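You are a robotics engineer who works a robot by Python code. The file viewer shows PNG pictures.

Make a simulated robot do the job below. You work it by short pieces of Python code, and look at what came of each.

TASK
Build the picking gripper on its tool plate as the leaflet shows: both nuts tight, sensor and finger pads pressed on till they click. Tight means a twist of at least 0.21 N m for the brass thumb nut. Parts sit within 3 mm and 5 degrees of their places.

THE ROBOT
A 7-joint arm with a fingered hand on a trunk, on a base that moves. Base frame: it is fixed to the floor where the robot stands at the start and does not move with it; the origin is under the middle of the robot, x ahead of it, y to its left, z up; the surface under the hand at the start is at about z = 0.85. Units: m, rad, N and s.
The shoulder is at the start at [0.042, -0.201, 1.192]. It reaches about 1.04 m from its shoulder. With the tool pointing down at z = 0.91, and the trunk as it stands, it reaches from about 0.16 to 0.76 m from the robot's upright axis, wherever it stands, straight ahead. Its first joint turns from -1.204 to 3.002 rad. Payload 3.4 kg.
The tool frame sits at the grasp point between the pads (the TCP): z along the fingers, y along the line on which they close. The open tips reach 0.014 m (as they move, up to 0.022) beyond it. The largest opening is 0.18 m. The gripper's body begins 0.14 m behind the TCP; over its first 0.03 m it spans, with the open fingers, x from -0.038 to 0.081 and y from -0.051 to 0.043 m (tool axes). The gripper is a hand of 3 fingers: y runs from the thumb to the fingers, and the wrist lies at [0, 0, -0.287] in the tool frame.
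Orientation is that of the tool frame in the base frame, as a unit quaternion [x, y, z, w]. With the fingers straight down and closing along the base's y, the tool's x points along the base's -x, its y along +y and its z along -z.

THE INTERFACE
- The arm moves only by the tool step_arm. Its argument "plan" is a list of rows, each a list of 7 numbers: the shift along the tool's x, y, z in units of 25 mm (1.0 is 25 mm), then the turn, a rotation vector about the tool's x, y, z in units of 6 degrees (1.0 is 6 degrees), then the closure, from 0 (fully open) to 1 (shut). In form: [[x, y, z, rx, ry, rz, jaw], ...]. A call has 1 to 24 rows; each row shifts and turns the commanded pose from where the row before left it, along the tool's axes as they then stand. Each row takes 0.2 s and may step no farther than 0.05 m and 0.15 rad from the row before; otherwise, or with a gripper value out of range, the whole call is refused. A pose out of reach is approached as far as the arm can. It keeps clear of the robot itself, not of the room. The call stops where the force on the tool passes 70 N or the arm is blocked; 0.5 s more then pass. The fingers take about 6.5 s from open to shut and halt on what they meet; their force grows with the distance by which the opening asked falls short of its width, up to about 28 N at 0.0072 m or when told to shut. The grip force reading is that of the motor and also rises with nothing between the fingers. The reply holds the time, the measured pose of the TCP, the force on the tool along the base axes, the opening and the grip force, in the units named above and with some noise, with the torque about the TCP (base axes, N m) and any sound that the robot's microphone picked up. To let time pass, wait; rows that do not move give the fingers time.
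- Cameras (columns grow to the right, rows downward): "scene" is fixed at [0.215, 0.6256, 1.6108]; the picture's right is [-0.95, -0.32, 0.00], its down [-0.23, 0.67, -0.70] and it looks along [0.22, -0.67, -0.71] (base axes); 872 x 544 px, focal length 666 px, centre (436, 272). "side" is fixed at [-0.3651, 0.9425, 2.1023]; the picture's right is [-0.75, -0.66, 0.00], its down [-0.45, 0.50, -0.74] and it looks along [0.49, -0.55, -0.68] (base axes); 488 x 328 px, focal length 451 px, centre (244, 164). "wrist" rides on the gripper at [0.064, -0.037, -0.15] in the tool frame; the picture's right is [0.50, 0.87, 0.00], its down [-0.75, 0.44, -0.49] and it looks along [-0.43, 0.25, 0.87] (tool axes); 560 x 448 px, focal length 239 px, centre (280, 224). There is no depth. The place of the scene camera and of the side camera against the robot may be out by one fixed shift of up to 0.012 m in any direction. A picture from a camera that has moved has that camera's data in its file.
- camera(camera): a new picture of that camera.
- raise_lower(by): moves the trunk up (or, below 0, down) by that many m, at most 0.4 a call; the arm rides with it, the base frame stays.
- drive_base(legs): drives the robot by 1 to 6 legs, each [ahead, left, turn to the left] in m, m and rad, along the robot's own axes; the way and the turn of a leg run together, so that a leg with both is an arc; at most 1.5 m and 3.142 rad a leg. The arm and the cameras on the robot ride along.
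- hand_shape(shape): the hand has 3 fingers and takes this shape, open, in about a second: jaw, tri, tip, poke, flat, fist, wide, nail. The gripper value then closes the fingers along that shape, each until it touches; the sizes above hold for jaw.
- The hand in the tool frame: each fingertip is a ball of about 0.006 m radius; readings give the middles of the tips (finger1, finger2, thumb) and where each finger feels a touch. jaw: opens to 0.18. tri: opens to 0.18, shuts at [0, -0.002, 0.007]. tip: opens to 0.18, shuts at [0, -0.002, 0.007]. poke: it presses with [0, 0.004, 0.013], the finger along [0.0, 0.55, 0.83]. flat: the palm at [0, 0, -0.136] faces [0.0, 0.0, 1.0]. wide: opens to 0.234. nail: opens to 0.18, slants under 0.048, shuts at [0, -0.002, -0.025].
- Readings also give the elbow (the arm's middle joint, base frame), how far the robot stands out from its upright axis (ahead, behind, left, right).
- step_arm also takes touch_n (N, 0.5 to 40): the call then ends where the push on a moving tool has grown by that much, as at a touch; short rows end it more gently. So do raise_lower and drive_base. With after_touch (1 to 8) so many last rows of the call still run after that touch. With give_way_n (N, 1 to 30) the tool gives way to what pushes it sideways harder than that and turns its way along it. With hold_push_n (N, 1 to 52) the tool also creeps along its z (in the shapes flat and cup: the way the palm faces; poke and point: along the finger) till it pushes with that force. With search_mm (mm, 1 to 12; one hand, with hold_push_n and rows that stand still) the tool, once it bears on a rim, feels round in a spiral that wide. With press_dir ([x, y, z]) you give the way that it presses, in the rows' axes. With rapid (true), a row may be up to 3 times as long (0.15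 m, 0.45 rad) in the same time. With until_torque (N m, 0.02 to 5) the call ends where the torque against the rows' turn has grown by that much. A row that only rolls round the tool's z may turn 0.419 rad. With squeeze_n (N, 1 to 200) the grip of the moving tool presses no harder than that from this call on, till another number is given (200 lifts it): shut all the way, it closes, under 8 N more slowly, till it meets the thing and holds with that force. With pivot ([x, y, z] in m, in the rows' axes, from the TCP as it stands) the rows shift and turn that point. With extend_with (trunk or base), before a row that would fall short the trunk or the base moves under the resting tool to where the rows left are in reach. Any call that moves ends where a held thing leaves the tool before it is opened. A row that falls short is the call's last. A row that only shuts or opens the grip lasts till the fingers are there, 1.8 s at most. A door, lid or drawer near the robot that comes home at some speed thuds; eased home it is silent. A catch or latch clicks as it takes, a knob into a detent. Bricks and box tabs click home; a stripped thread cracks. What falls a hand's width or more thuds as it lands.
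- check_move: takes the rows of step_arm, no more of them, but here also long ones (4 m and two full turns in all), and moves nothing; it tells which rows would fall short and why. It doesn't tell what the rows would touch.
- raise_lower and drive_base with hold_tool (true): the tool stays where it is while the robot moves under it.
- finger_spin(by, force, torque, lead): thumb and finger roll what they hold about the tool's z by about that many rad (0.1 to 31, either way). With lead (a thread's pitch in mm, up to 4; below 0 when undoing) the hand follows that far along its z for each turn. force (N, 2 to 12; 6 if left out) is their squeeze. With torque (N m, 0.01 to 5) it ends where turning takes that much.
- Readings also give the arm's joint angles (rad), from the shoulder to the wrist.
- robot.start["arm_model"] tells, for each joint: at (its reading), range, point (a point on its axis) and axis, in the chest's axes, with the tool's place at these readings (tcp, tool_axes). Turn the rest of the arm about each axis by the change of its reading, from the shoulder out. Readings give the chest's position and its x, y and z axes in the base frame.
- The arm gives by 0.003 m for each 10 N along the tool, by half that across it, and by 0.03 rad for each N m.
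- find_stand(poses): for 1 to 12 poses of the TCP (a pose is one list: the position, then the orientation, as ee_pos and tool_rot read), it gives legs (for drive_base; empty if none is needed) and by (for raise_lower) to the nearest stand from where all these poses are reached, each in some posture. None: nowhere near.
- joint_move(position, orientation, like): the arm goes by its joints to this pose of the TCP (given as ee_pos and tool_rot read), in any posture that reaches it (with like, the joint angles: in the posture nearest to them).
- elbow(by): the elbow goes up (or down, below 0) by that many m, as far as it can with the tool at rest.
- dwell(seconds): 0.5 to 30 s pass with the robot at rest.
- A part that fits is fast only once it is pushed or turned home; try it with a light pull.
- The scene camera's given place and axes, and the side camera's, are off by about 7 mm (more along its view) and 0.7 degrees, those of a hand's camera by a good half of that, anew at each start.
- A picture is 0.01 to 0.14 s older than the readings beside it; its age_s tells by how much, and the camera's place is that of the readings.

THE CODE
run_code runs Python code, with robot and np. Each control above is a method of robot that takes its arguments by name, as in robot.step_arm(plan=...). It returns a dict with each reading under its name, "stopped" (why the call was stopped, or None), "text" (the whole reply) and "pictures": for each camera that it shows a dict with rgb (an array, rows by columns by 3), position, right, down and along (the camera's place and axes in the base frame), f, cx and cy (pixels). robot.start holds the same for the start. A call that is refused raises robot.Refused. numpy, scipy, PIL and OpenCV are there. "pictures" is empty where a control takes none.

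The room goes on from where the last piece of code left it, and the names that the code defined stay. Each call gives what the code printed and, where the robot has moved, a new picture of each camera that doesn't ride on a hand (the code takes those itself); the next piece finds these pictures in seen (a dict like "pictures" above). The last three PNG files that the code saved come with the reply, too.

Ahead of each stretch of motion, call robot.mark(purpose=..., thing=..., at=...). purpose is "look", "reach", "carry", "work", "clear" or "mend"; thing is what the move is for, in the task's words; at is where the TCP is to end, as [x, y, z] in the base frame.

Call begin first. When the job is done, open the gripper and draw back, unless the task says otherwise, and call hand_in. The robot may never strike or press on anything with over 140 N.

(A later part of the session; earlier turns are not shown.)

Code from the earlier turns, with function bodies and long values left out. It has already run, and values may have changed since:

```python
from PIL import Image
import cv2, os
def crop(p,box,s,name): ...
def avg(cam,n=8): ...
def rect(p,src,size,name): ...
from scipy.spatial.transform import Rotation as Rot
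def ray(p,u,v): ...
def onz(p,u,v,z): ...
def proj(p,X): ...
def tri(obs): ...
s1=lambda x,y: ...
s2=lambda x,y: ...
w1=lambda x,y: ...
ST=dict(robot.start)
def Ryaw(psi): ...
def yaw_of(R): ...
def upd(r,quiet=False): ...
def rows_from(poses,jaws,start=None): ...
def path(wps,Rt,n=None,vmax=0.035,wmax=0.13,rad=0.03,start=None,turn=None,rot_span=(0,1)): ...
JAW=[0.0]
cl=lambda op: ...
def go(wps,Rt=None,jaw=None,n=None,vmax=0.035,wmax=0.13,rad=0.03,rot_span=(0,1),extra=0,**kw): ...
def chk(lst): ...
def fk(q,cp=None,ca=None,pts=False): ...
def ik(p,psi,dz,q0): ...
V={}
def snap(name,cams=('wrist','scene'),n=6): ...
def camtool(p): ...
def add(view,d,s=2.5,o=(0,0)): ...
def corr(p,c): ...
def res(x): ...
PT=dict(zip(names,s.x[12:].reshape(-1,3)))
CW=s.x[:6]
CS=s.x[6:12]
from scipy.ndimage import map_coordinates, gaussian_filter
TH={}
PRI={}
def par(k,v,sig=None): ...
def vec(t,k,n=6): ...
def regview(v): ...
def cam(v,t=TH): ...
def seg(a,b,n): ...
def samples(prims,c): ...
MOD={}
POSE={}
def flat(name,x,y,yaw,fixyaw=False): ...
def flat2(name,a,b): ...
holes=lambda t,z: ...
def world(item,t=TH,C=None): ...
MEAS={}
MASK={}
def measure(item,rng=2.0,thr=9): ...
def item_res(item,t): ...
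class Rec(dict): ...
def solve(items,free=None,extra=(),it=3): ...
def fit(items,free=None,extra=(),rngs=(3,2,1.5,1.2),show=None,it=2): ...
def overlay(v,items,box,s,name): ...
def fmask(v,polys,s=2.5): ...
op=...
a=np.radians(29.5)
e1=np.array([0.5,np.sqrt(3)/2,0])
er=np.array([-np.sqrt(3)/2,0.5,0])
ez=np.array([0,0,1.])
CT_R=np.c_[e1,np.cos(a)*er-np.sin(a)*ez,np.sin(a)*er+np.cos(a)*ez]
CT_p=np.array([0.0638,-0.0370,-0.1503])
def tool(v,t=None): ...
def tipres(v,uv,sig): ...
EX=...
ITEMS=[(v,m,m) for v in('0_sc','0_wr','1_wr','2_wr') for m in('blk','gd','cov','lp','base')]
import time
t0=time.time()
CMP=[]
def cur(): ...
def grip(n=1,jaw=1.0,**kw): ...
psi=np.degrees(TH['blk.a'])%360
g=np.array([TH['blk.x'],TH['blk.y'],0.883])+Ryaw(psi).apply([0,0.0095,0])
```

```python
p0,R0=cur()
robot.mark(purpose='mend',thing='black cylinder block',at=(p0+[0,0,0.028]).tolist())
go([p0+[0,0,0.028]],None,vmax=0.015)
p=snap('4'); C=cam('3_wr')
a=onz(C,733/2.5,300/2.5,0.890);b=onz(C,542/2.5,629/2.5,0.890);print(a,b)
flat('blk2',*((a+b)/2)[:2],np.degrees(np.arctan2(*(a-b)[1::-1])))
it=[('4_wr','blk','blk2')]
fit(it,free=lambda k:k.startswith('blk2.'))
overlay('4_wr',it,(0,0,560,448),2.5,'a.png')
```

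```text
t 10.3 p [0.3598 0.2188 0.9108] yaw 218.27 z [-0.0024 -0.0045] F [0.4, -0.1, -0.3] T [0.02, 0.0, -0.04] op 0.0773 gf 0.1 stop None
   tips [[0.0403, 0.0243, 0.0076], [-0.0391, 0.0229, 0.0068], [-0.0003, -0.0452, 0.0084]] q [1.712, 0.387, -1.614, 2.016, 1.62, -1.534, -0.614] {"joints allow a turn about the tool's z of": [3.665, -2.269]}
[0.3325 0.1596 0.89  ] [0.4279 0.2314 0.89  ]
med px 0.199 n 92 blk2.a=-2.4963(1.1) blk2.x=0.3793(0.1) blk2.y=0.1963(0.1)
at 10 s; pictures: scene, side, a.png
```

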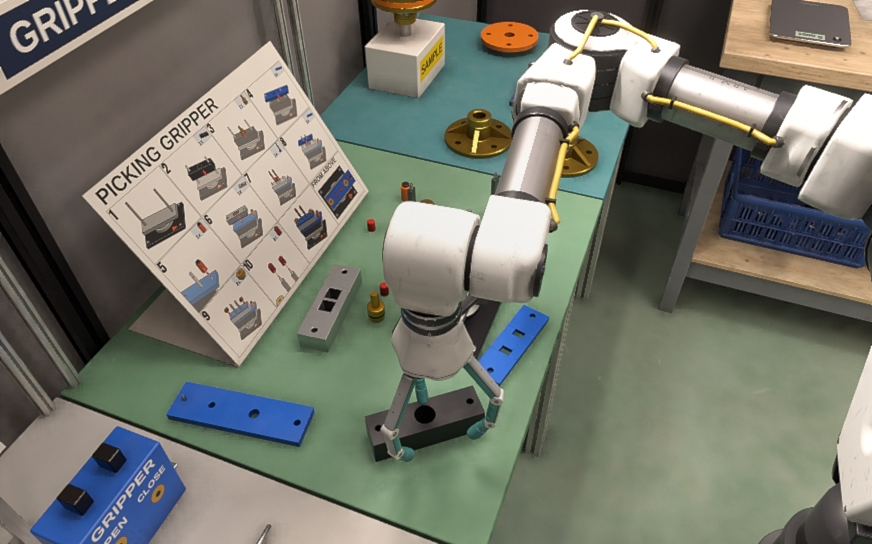

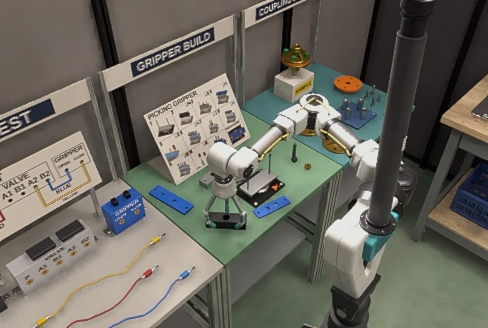

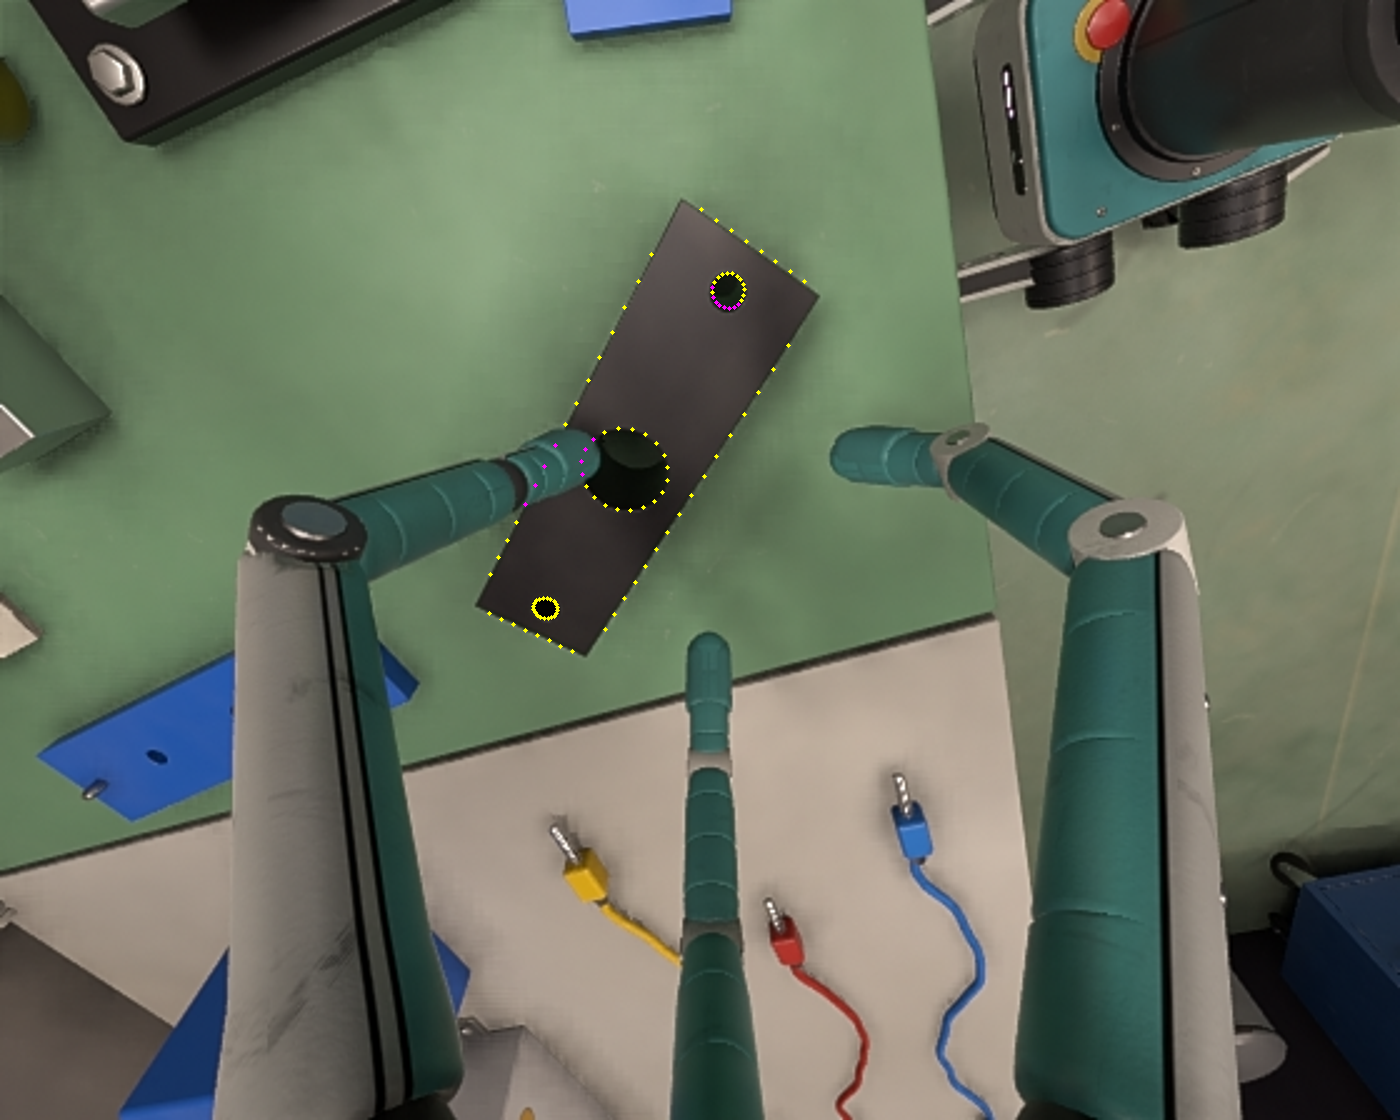

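```python
psi=np.degrees(TH['blk2.a'])%360
g=np.array([TH['blk2.x'],TH['blk2.y'],0.883])+Ryaw(psi).apply([0,0.0095,0]); print(g,psi)
robot.mark(purpose='reach',thing='black cylinder block',at=g.tolist())
r=go([g+[0,0,0.028],g],psi,vmax=0.012,rad=0.008,touch_n=6)
if not r['stopped']:
    grip(1)
p=snap('5',('wrist',))
overlay('5_wr',[('5_wr','blk','blk2')],(0,0,560,448),2.5,'a.png')
```

```text
[0.3736 0.2039 0.883 ] 216.9708339951773
t 12.7 p [0.3731 0.2007 0.8842] yaw 216.74 z [-0.0008  0.0028] F [-0.2, -0.1, 0.5] T [0.01, 0.0, 0.0] op 0.0788 gf 0.0 stop None
   tips [[0.0403, 0.0243, 0.0076], [-0.0391, 0.0229, 0.0068], [-0.0004, -0.0462, 0.0071]] q [1.667, 0.426, -1.642, 2.004, 1.56, -1.504, -0.635] {"joints allow a turn about the tool's z of": [3.665, -2.269]}
t 16.2 p [0.3752 0.201  0.8839] yaw 216.68 z [-0.0012  0.0015] F [-0.8, -0.2, -0.1] T [0.02, 0.07, -0.01] op 0.0477 gf 28.3 stop None
   tips [[0.011, 0.0119, 0.0033], [-0.0005, 0.0134, 0.0021], [0.0006, -0.0383, 0.006]] q [1.667, 0.426, -1.642, 2.002, 1.56, -1.504, -0.637] {'mean force': [-0.23, 0.87, 0.21], 'touch': [[0.011, 0.0079, 0.0049], [-0.0019, 0.0093, 0.0043], [0.0001, -0.0344, 0.0058]], "joints allow a turn about the tool's z of": [3.665, -2.269]}
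at 16 s; pictures: scene, side, a.png
```

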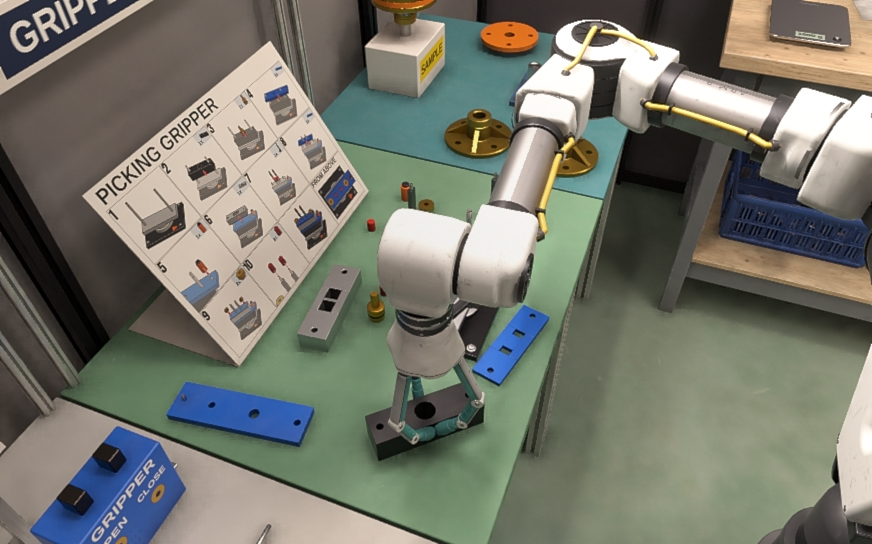

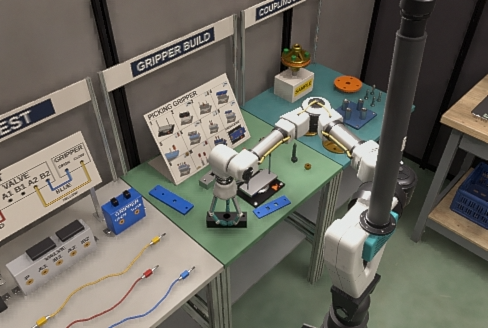

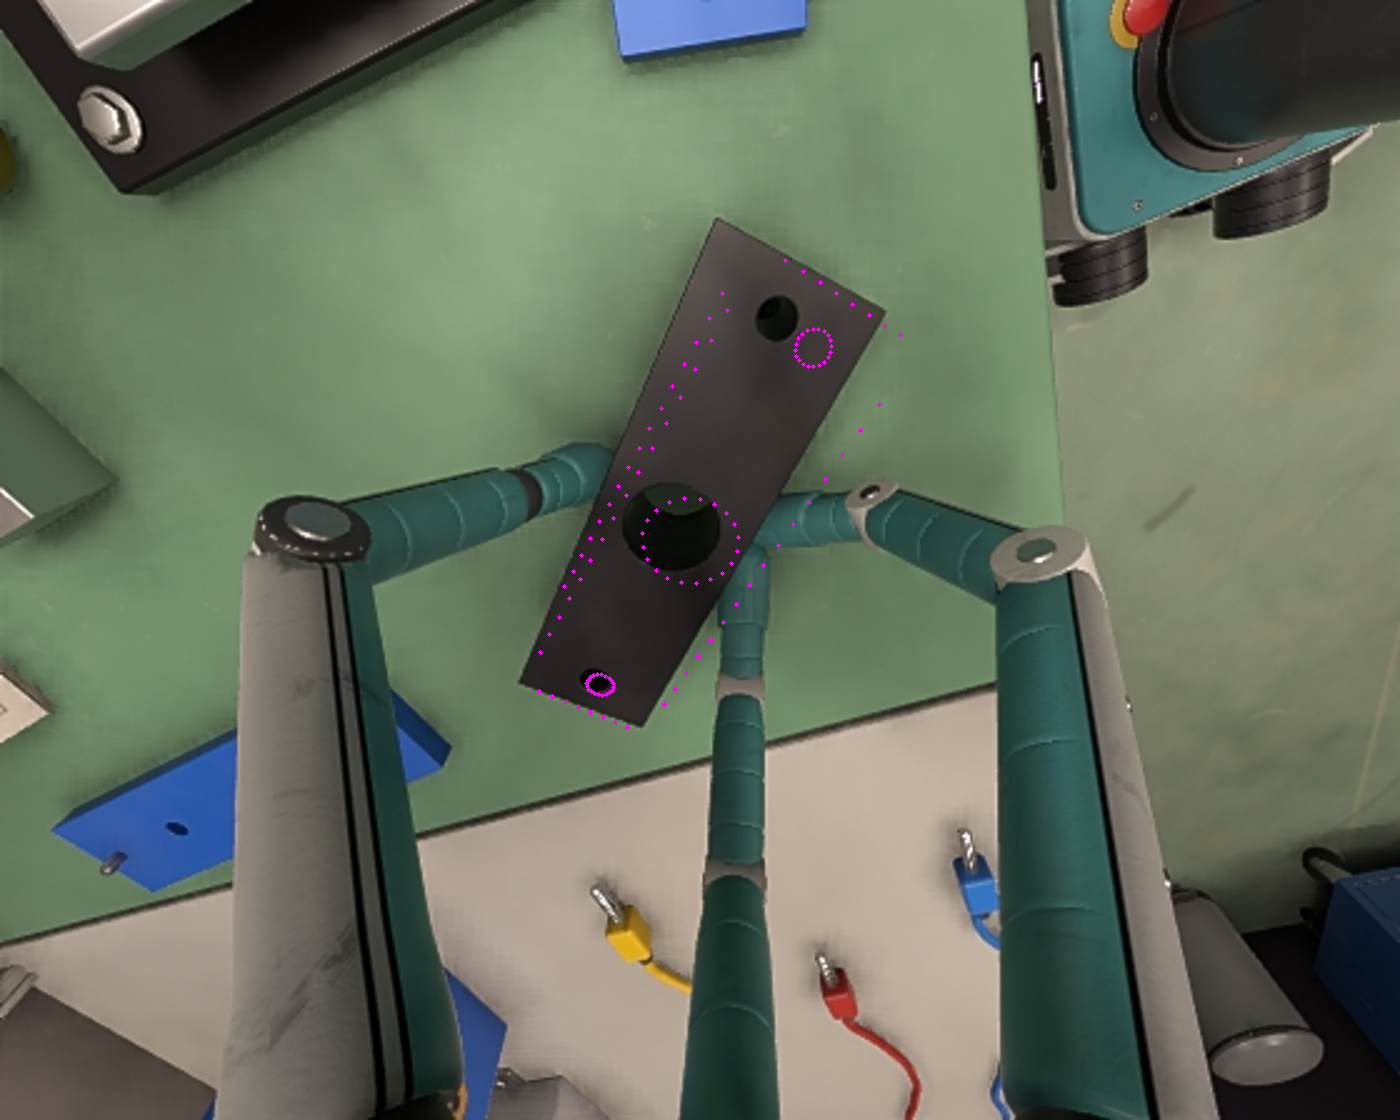

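```python
FLIP=np.diag([1.,-1,-1])
def held(name,p,R,sig=(0.01,0.2)):
    rv=Rot.from_matrix(FLIP@R).as_rotvec()
    for i in range(3): par(f'{name}.{i}',p[i],sig[0]); par(f'{name}.{i+3}',rv[i],sig[1])
    def f(t,v):
        tp,tR=tool(v.split('_')[0]+'_wr',t); h=vec(t,name+'.'); return tp+tR@h[:3],tR@FLIP@Rot.from_rotvec(h[3:]).as_matrix()
    POSE[name]=f
def inhand(name):
    h=vec(TH,name+'.'); return h[:3],FLIP@Rot.from_rotvec(h[3:]).as_matrix()
def ptres(v,po,pairs,s=2.5,o=(0,0),sig=0.5):
    L=np.array([a for a,b in pairs]);U=np.array([b for a,b in pairs])/s+o; regview(v)
    def f(t):
        p,R=POSE[po](t,v); return ((proj(cam(v,t),L@R.T+p)-U)/sig).ravel()
    return f
def rep(po,v):
    p,R=POSE[po](TH,v); print(po,'at',p,'yaw %.2f'%(np.degrees(np.arctan2(R[1,0],R[0,0]))%360),'up',R[:2,2]); return p,R
held('h5',[0,-0.013,0.032],FLIP); h=TH['blk_h']
e=ptres('5_wr','h5',[((0.06,0,h),(776,318)),((-0.06,0,h),(595,681)),((0.072,0.022,h),(717,218)),((0.072,-0.022,h),(886,312)),((-0.072,0.022,h),(519,682)),((-0.072,-0.022,h),(642,727))])
fr=lambda n:(lambda k:k.startswith(tuple(x+'.' for x in n.split())))
solve([],fr('h5'),[e],6); fit([('5_wr','blk','h5')],fr('h5'),rngs=(2,1.5,1.2)); rep('h5','5_wr')
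def target(hname,pos,yaw):
    hp,hR=inhand(hname); Ro=Rot.from_rotvec([0,0,np.radians(yaw)]).as_matrix(); R=Ro@hR.T; return np.array(pos)-R@hp,Rot.from_matrix(R)
BY=lambda:np.degrees(TH['base.a'])%360
def B(l,z,w=0):
    a=TH['base.a']; return np.array([TH['base.x']+l*np.cos(a)-w*np.sin(a),TH['base.y']+l*np.sin(a)+w*np.cos(a),z])
print(target('h5',B(0,1.012),BY())[0],yaw_of(target('h5',B(0,1.012),BY())[1]),cur()[0],CMP)
```

```text
med px 0.190 n 93 h5.0=0.0010(0.1) h5.1=-0.0119(0.4) h5.2=0.0317(0.2) h5.3=-0.0344(11.0) h5.4=0.0017(3.1) h5.5=0.0785(1.1)
h5 at [0.3815 0.191  0.8522] yaw 221.17 up [ 0.0215 -0.0294]
[ 0.3964 -0.0164  1.0433] 262.4078254351339 [0.3752 0.201  0.8839] [array([ 0.0003,  0.0002, -0.0009, -0.0003, -0.0016, -0.0008]), array([ 0.0007, -0.0002, -0.0011,  0.    ,  0.0009,  0.0018]), array([ 0.0004, -0.001 , -0.0011, -0.0021,  0.0016, -0.0003]), array([-0.0018, -0.0001, -0.0009, -0.0004, -0.0021, -0.0017]), array([ 0.0001,  0.0015,  0.0009, -0.0012, -0.0032, -0.0008])]
at 16 s; pictures: none, as the robot has not moved
```

```python
robot.mark(purpose='carry',thing='black cylinder block',at=[0.397,-0.017,0.923])
go([(0.376,0.19,1.05),(0.3972,-0.0165,1.047)],262.4,rad=0.08,vmax=0.03)
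p=snap('6',('wrist','scene','side'))
held('h6',*inhand('h5'))
it=[('6_wr','blk','h6'),('6_sc','blk','h6'),('6_wr','base','base')]
overlay('6_wr',it,(0,0,560,448),2.5,'a.png');overlay('6_sc',it,(370,130,550,370),5,'b.png')
```

```text
t 20.0 p [ 0.3975 -0.0178  1.0481] yaw 262.52 z [ 0.0005 -0.0022] F [-0.3, -0.1, -6.5] T [0.01, 0.07, 0.01] op 0.0464 gf 27.7 stop None
   tips [[0.0117, 0.0123, 0.0028], [-0.0007, 0.0129, 0.0034], [-0.0001, -0.0378, 0.0063]] q [1.834, 0.866, -1.393, 2.028, 1.824, -1.808, -1.812] {'touch': [[0.0121, 0.0078, 0.005], [-0.0022, 0.0092, 0.0038], [0.0002, -0.0353, 0.0065]], "joints allow a turn about the tool's z of": [4.887, -1.222]}
at 20 s; pictures: scene, side, a.png, b.png
```

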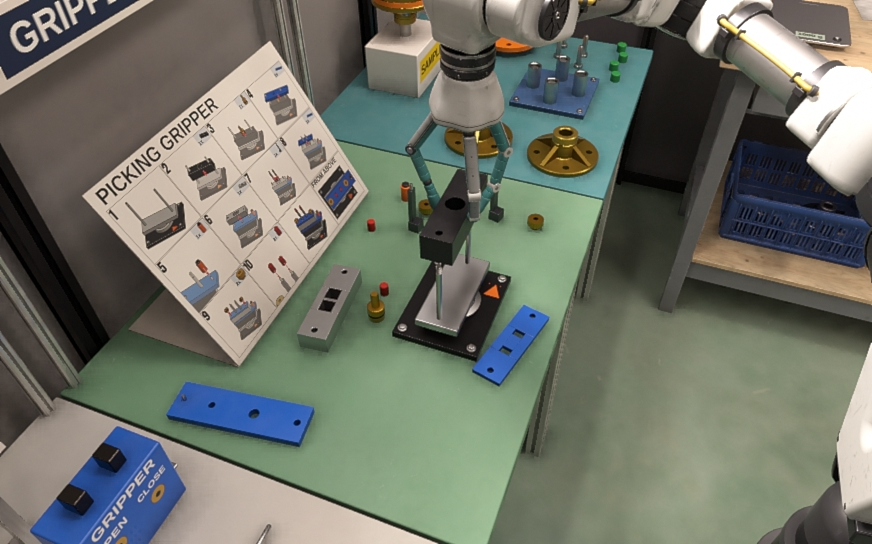

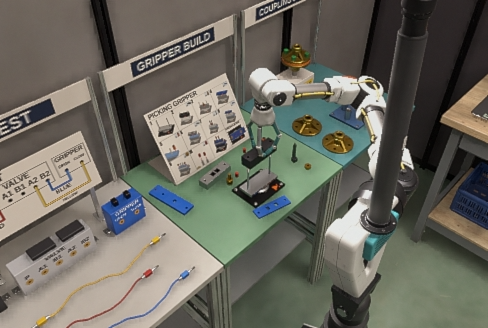

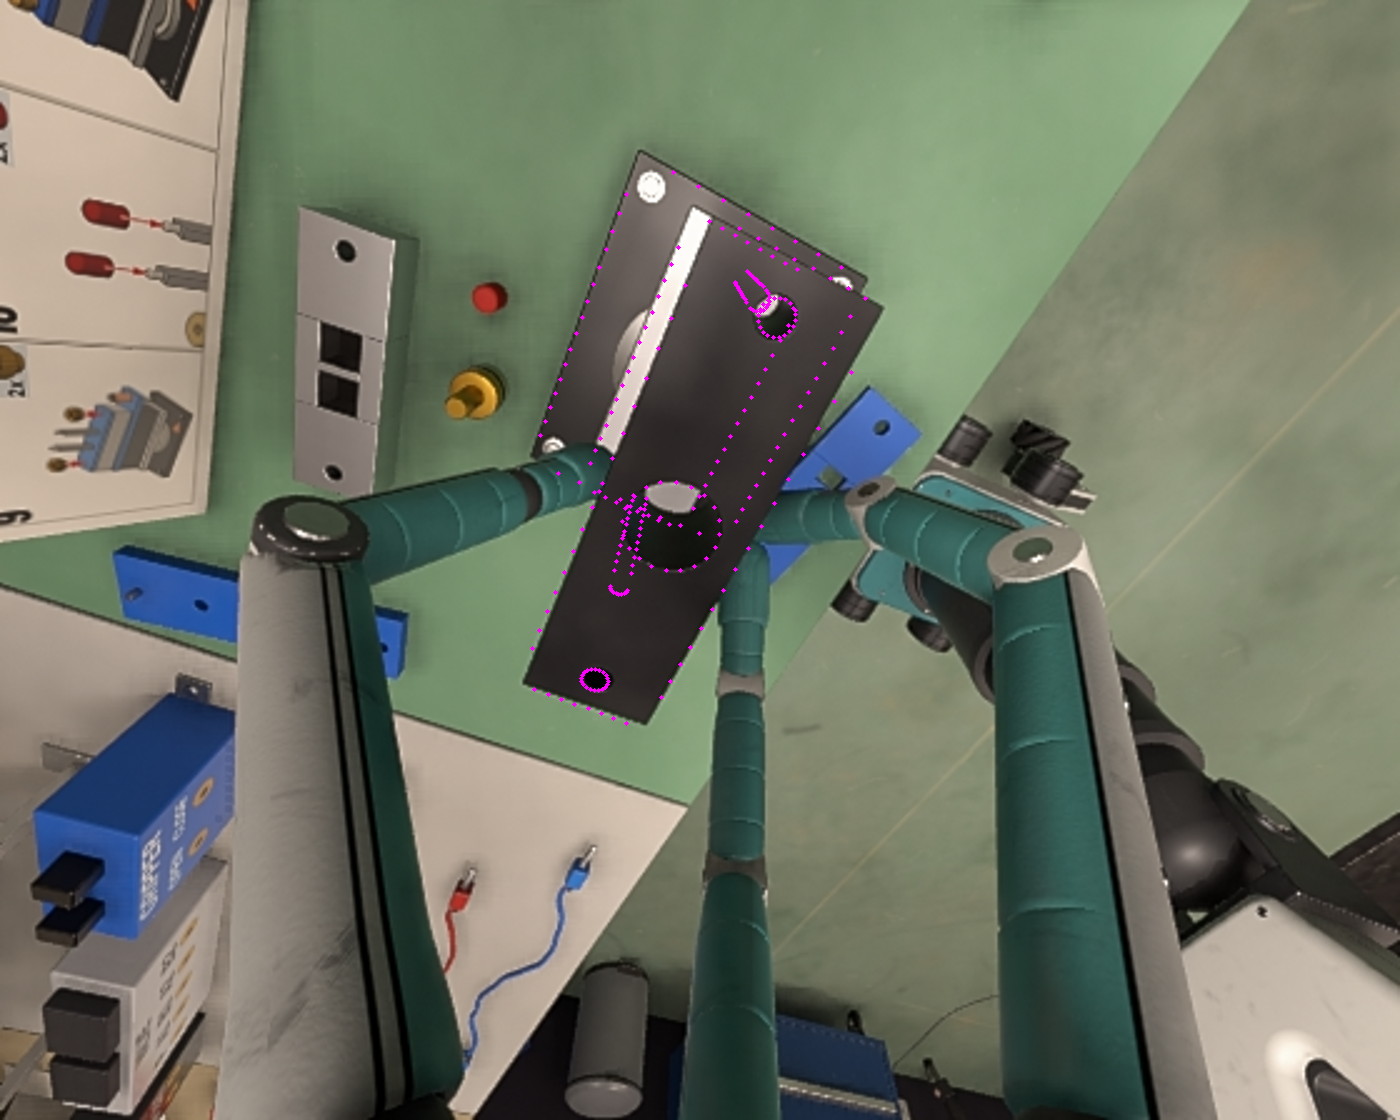

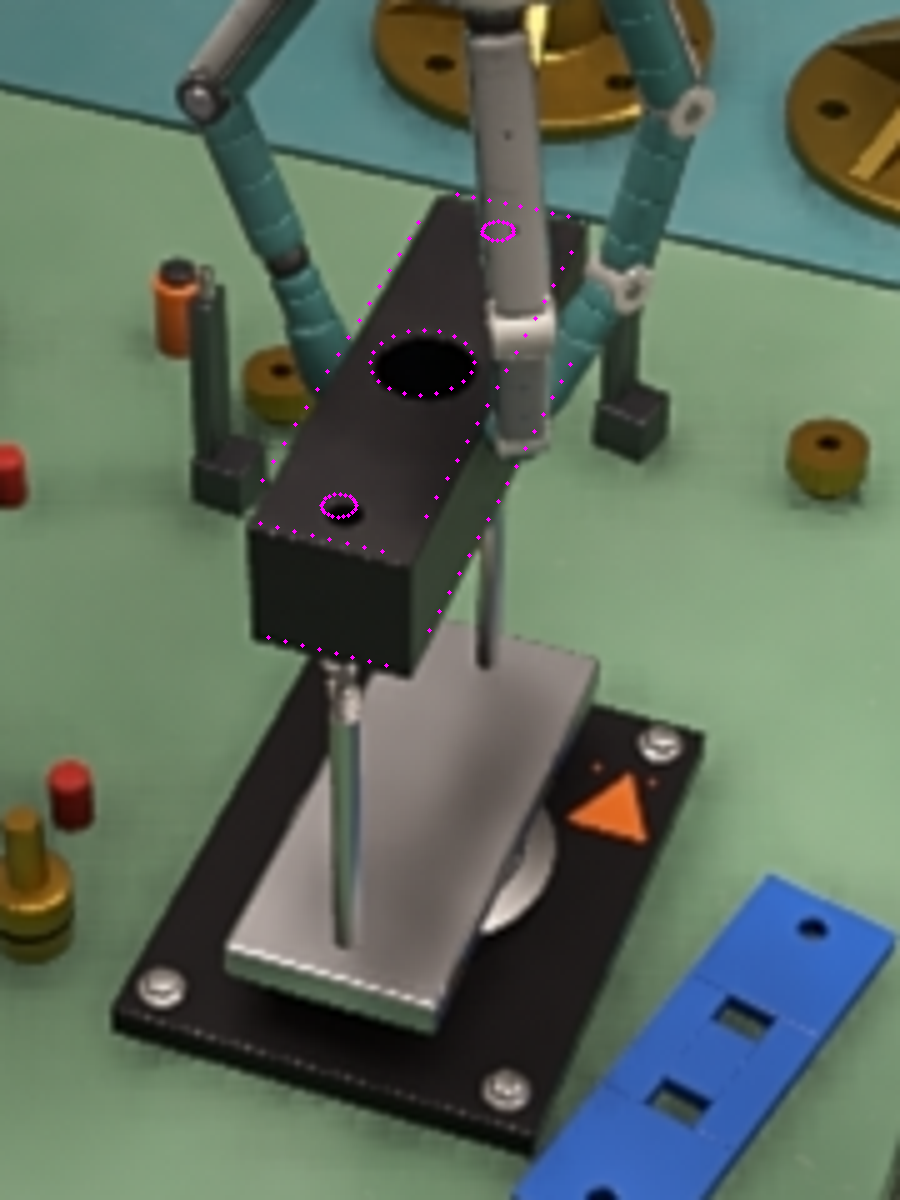

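```python
def hull(item,grow=2):
    C,P,T,M=world(item); u=proj(C,P)
    v,m,po=item; p,R=POSE[po](TH,v)
    for q in MOD[m](TH):
        if q[0]=='box': u=np.r_[u,proj(C,np.array([(x,y,z) for x in q[1:3] for y in q[3:5] for z in q[5:7]])@R.T+p)]
    mk=np.zeros(V[v]['rgb'].shape[:2],np.uint8); cv2.fillConvexPoly(mk,cv2.convexHull(np.int32(u)),1); return cv2.dilate(mk,np.ones((2*grow+1,)*2,np.uint8))
def automask(v):
    C=cam(v); p,R=tool(v.split('_')[0]+'_wr'); mk=np.zeros(V[v]['rgb'].shape[:2],np.uint8)
    for tip,a in zip(V[v]['st']['fingertips'],(30,150,270)):
        e=np.array([np.cos(np.radians(a)),np.sin(np.radians(a)),0]); tip=np.array(tip); r=tip@e
        kn=e*(0.062+0.27*r)+(tip-e*r)*[.5,.5,0]+[0,0,-0.072]; ba=e*0.035+[0,0,-0.145]; mid=tip*0.58+kn*0.42+e*0.003
        for A,Bb,r0,r1 in((tip,mid,0.008,0.0095),(mid,kn,0.0095,0.012),(kn,ba,0.012,0.011)):
            for s in np.linspace(0,1,25):
                X=R@(A+(Bb-A)*s)+p; d=(X-C['position'])@C['along']
                if d>0.015: u=proj(C,X); cv2.circle(mk,(int(u[0]),int(u[1])),int(C['f']*(r0+(r1-r0)*s)/d+1),1,-1)
    MASK[v]=mk
OCC={}
_measure=measure
def measure(item,rng=2.0,thr=9):
    v=item[0]
    if v not in MASK: automask(v)
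    m0=MASK[v]
    if item in OCC:
        m=m0.copy()
        for o in OCC[item]: m|=hull(o)
        MASK[v]=m
    _measure(item,rng,thr); MASK[v]=m0
MOD['blk']=lambda t:[('box',-t['L'],t['L'],-t['W'],t['W'],0,t['blk_h'],'tbv'),('circ',0,0,t['blk_h'],t['bore'])]+holes(t,t['blk_h'])
for m in('base','cov'): OCC[('6_wr',m,m)]=[('6_wr','blk','h6')]
NEW=[('6_wr','blk','h6'),('6_sc','blk','h6')]
fit(NEW,fr('h6'))
ITEMS+=NEW+[('6_wr',m,m) for m in('base','cov','gd','lp')]+[('4_wr',m,m) for m in('base','cov','lp')]+[('4_wr','blk','blk2'),('4_sc','blk','blk2')]
fit(ITEMS,extra=EX,rngs=(2,1.5,1.2),show=lambda k:True)
rep('h6','6_wr');print(B(0,1),BY())
overlay('6_wr',ITEMS,(100,40,400,300),5,'a.png');overlay('6_sc',ITEMS,(390,150,520,300),7,'b.png')
Image.fromarray(V['6_wr']['rgb']//(1+MASK['6_wr'][...,None])).save('c.png')
```

```text
med px 0.295 n 164 h6.0=0.0005(0.1) h6.1=-0.0116(0.2) h6.2=0.0335(0.1) h6.3=-0.0254(5.0) h6.4=-0.0016(2.2) h6.5=0.0930(1.0)
med px 0.173 n 2522 0_wr.0=-0.0005(0.3) 0_wr.1=0.0003(0.3) 0_wr.2=0.0001(0.3) 0_wr.3=-0.0007(0.7) 0_wr.4=-0.0002(0.7) 0_wr.5=-0.0004(0.6) 1_wr.0=0.0005(0.3) 1_wr.1=-0.0005(0.3) 1_wr.2=-0.0003(0.3) 1_wr.3=0.0009(0.7) 1_wr.4=0.0015(0.7) 1_wr.5=0.0001(0.6) 2_wr.0=0.0001(0.3) 2_wr.1=-0.0001(0.3) 2_wr.2=-0.0002(0.3) 2_wr.3=0.0003(0.7) 2_wr.4=-0.0008(0.7) 2_wr.5=0.0006(0.6) 4_wr.0=-0.0008(0.3) 4_wr.1=-0.0003(0.3) 4_wr.2=-0.0000(0.3) 4_wr.3=0.0006(0.8) 4_wr.4=-0.0015(0.7) 4_wr.5=-0.0001(0.6) 6_wr.0=-0.0000(0.3) 6_wr.1=0.0007(0.3) 6_wr.2=0.0005(0.2) 6_wr.3=-0.0014(0.8) 6_wr.4=0.0002(0.6) 6_wr.5=-0.0002(0.6) L=0.0725(0.1) W=0.0220(0.0) base.a=-1.6218(1.8) base.x=0.4099(0.4) base.y=-0.0195(0.3) blk.a=-2.4772(1.8) blk.x=0.3653(0.3) blk.y=0.2113(0.4) blk2.a=-2.4943(1.9) blk2.x=0.3809(0.3) blk2.y=0.1958(0.4) blk_h=0.0390(0.2) bore=0.0135(0.0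) bp_L=0.0847(0.1) bp_W=0.0647(0.1) bp_h=0.0109(0.3) cov.a=1.2881(1.9) cov.x=0.3088(0.4) cov.y=0.0236(0.4) cov_h=0.0069(0.2) cs0=-0.0009(1.1) cs1=0.0037(1.0) cs2=0.0009(1.0) cs3=0.0009(1.0) cs4=-0.0051(1.4) cs5=0.0085(1.2) cw0=-0.0029(0.3) cw1=-0.0037(0.3) cw2=-0.0071(0.6) cw3=0.0019(0.8) cw4=-0.0020(1.0) cw5=-0.0029(1.5) gd.a=1.6268(2.0) gd.x=0.5816(0.4) gd.y=0.0467(0.4) gd_W=0.0221(0.1) gd_h=0.0290(0.3) h6.0=0.0005(0.3) h6.1=-0.0127(0.2) h6.2=0.0332(0.6) h6.3=-0.0068(2.4) h6.4=-0.0066(2.4) h6.5=0.0945(1.8) hr=0.0044(0.0) hs=0.0602(0.1) lp.a=0.0915(1.9) lp.x=0.6003(0.5) lp.y=0.2475(0.5) lp_L=0.1124(0.2) lp_W=0.0271(0.1) lp_h=0.0113(0.2) lp_r=0.0066(0.1) rod_h=0.1450(0.4) rod_r=0.0036(0.1) tp_L=0.0740(0.1) tp_W=0.0313(0.1) tp_h=0.0400(0.3) zt=0.8500(0.7)
h6 at [ 0.4096 -0.0191  1.015 ] yaw 267.95 up [0.0074 0.0069]
[ 0.4099 -0.0195  1.    ] 267.0805549792424
at 20 s; pictures: a.png, b.png, c.png
```

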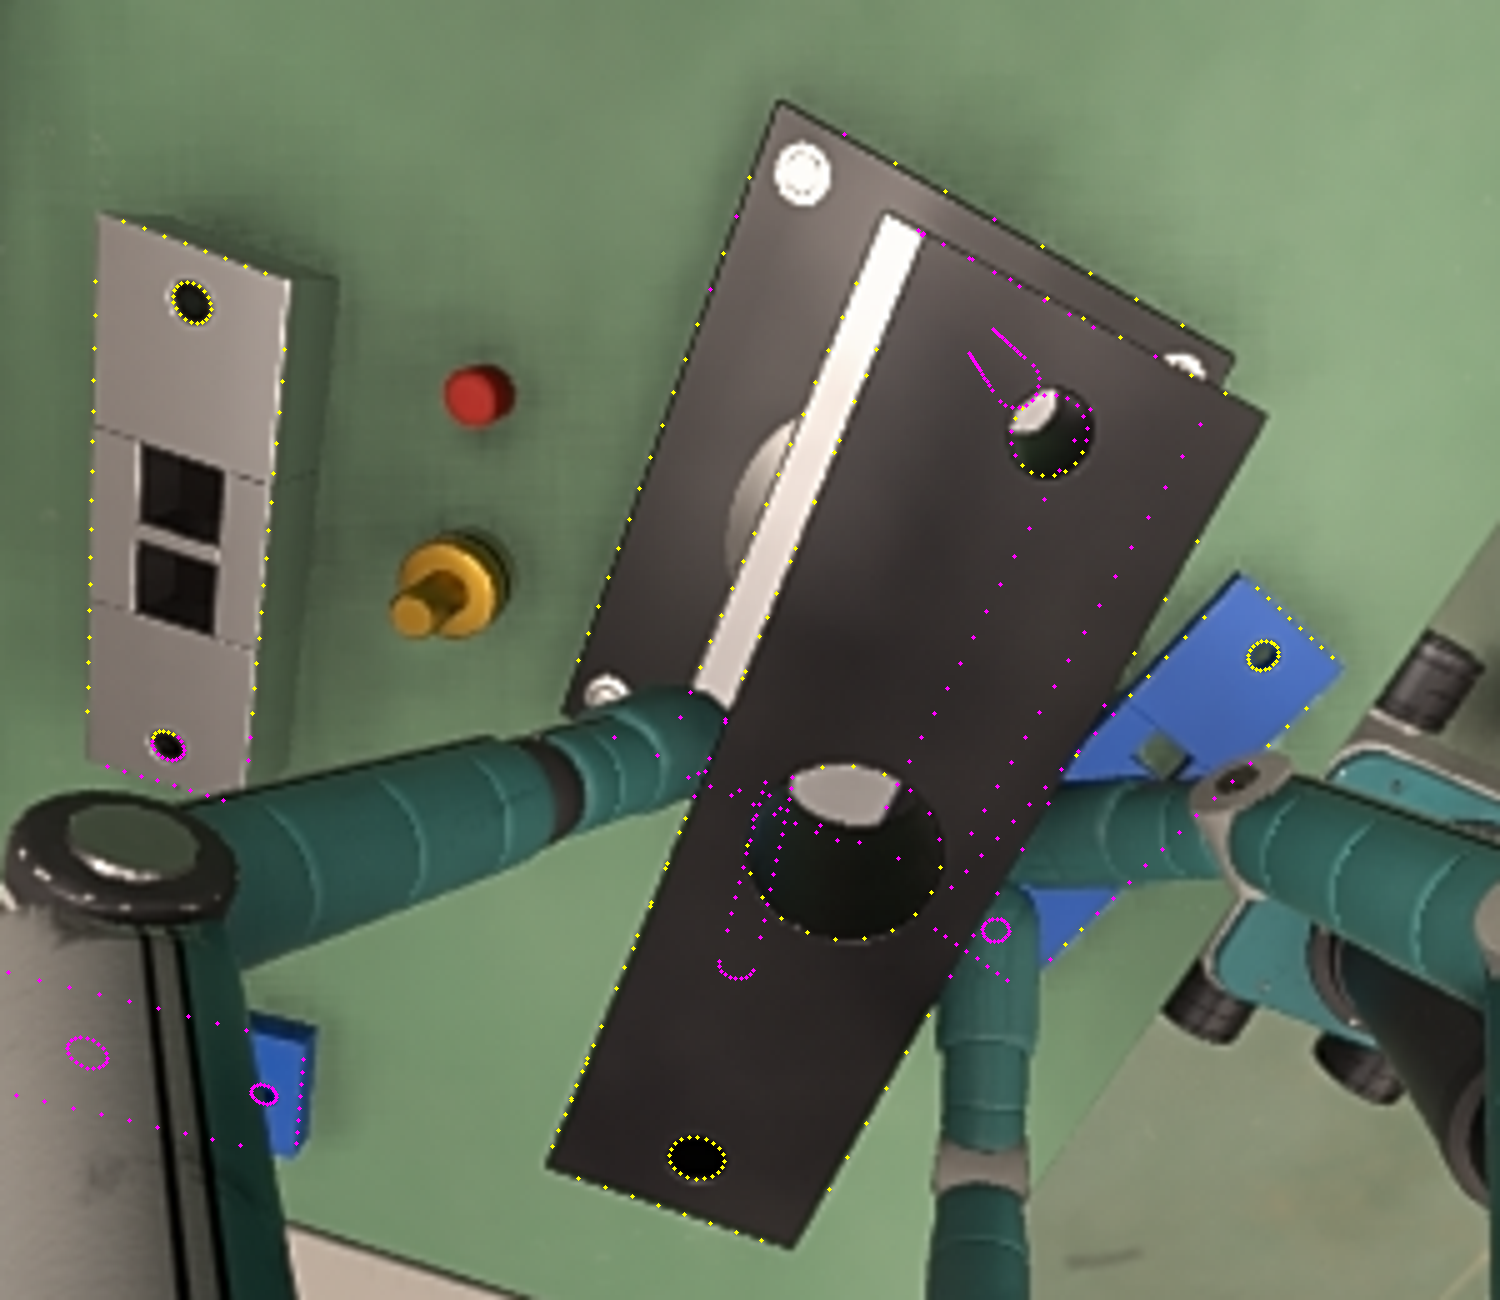

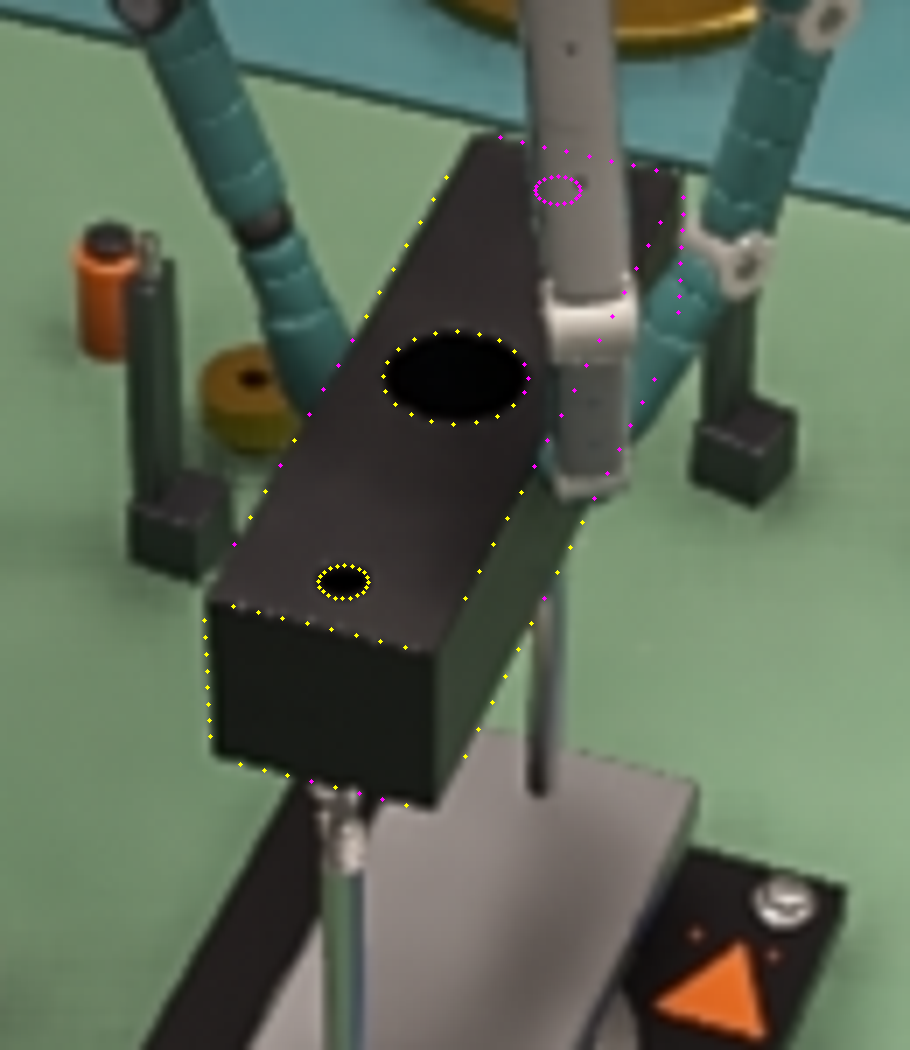

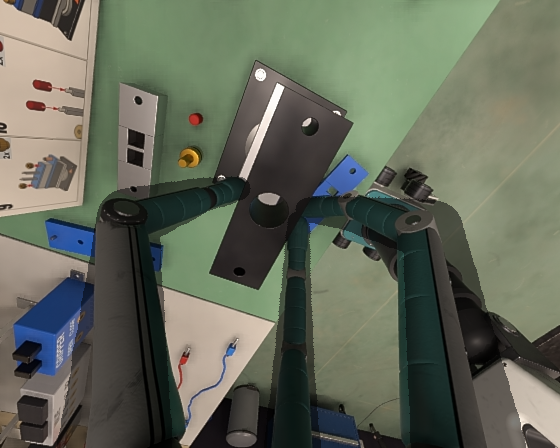

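```python
def rel(po,v,pos,yaw,level=True):
    p,R=POSE[po](TH,v); tp,tR=tool(v,TH)
    D=Rot.from_rotvec([0,0,np.radians(yaw)]).as_matrix()@R.T if level else Rot.from_rotvec([0,0,np.radians(yaw)-np.arctan2(R[1,0],R[0,0])]).as_matrix()
    cp,cR=tool(v); return cp+(np.array(pos)+D@(tp-p)-tp),Rot.from_matrix(D@cR)
def look(n,model,prev,stat,cams=('wrist','scene'),rngs=(3,2,1.5,1.2),occ=()):
    snap(n,cams); h='h'+n; held(h,*inhand(prev)); w=n+'_wr'; regview(w)
    it=[(n+'_'+c[:2],model,h) for c in cams if c!='side']; st=[(w,*(m if isinstance(m,tuple) else (m,m))) for m in stat]
    for i,x in enumerate(st): OCC[x]=[it[0]]+[(w,*o) for o in occ if o!=x[1:]]
    fit(it+st,fr(h+' '+w),rngs=rngs,show=lambda k:True); rep(h,w); return it+st
q,Q=rel('h6','6_wr',B(0,1.000),BY())
go([q],Q,vmax=0.006)
it7=look('7','blk','h6',['base','cov','gd','lp'])
overlay('7_wr',it7,(100,40,400,300),5,'a.png');overlay('7_sc',it7,(390,150,520,300),7,'b.png')
```

```text
t 21.3 p [ 0.3963 -0.0144  1.0322] yaw 261.74 z [0.0076 0.0045] F [-0.4, 0.1, -6.4] T [0.04, 0.06, -0.02] op 0.0466 gf 28.0 stop None
   tips [[0.0117, 0.0123, 0.0028], [-0.0007, 0.0129, 0.0034], [-0.0001, -0.0378, 0.0063]] q [1.806, 0.881, -1.4, 2.053, 1.792, -1.778, -1.794] {'touch': [[0.012, 0.0076, 0.0054], [-0.0022, 0.0096, 0.0038], [0.0001, -0.0346, 0.0048]], "joints allow a turn about the tool's z of": [4.887, -1.222]}
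med px 0.159 n 358 7_wr.0=0.0004(0.1) 7_wr.1=-0.0012(0.2) 7_wr.2=-0.0010(0.1) 7_wr.3=0.0017(0.6) 7_wr.4=-0.0010(0.4) 7_wr.5=0.0014(0.4) h7.0=0.0009(0.1) h7.1=-0.0128(0.1) h7.2=0.0328(0.1) h7.3=-0.0078(2.3) h7.4=-0.0057(2.1) h7.5=0.0930(0.8)
h7 at [ 0.4096 -0.0188  0.9997] yaw 266.97 up [-0.      0.0019]
at 21 s; pictures: scene, side, a.png, b.png
```

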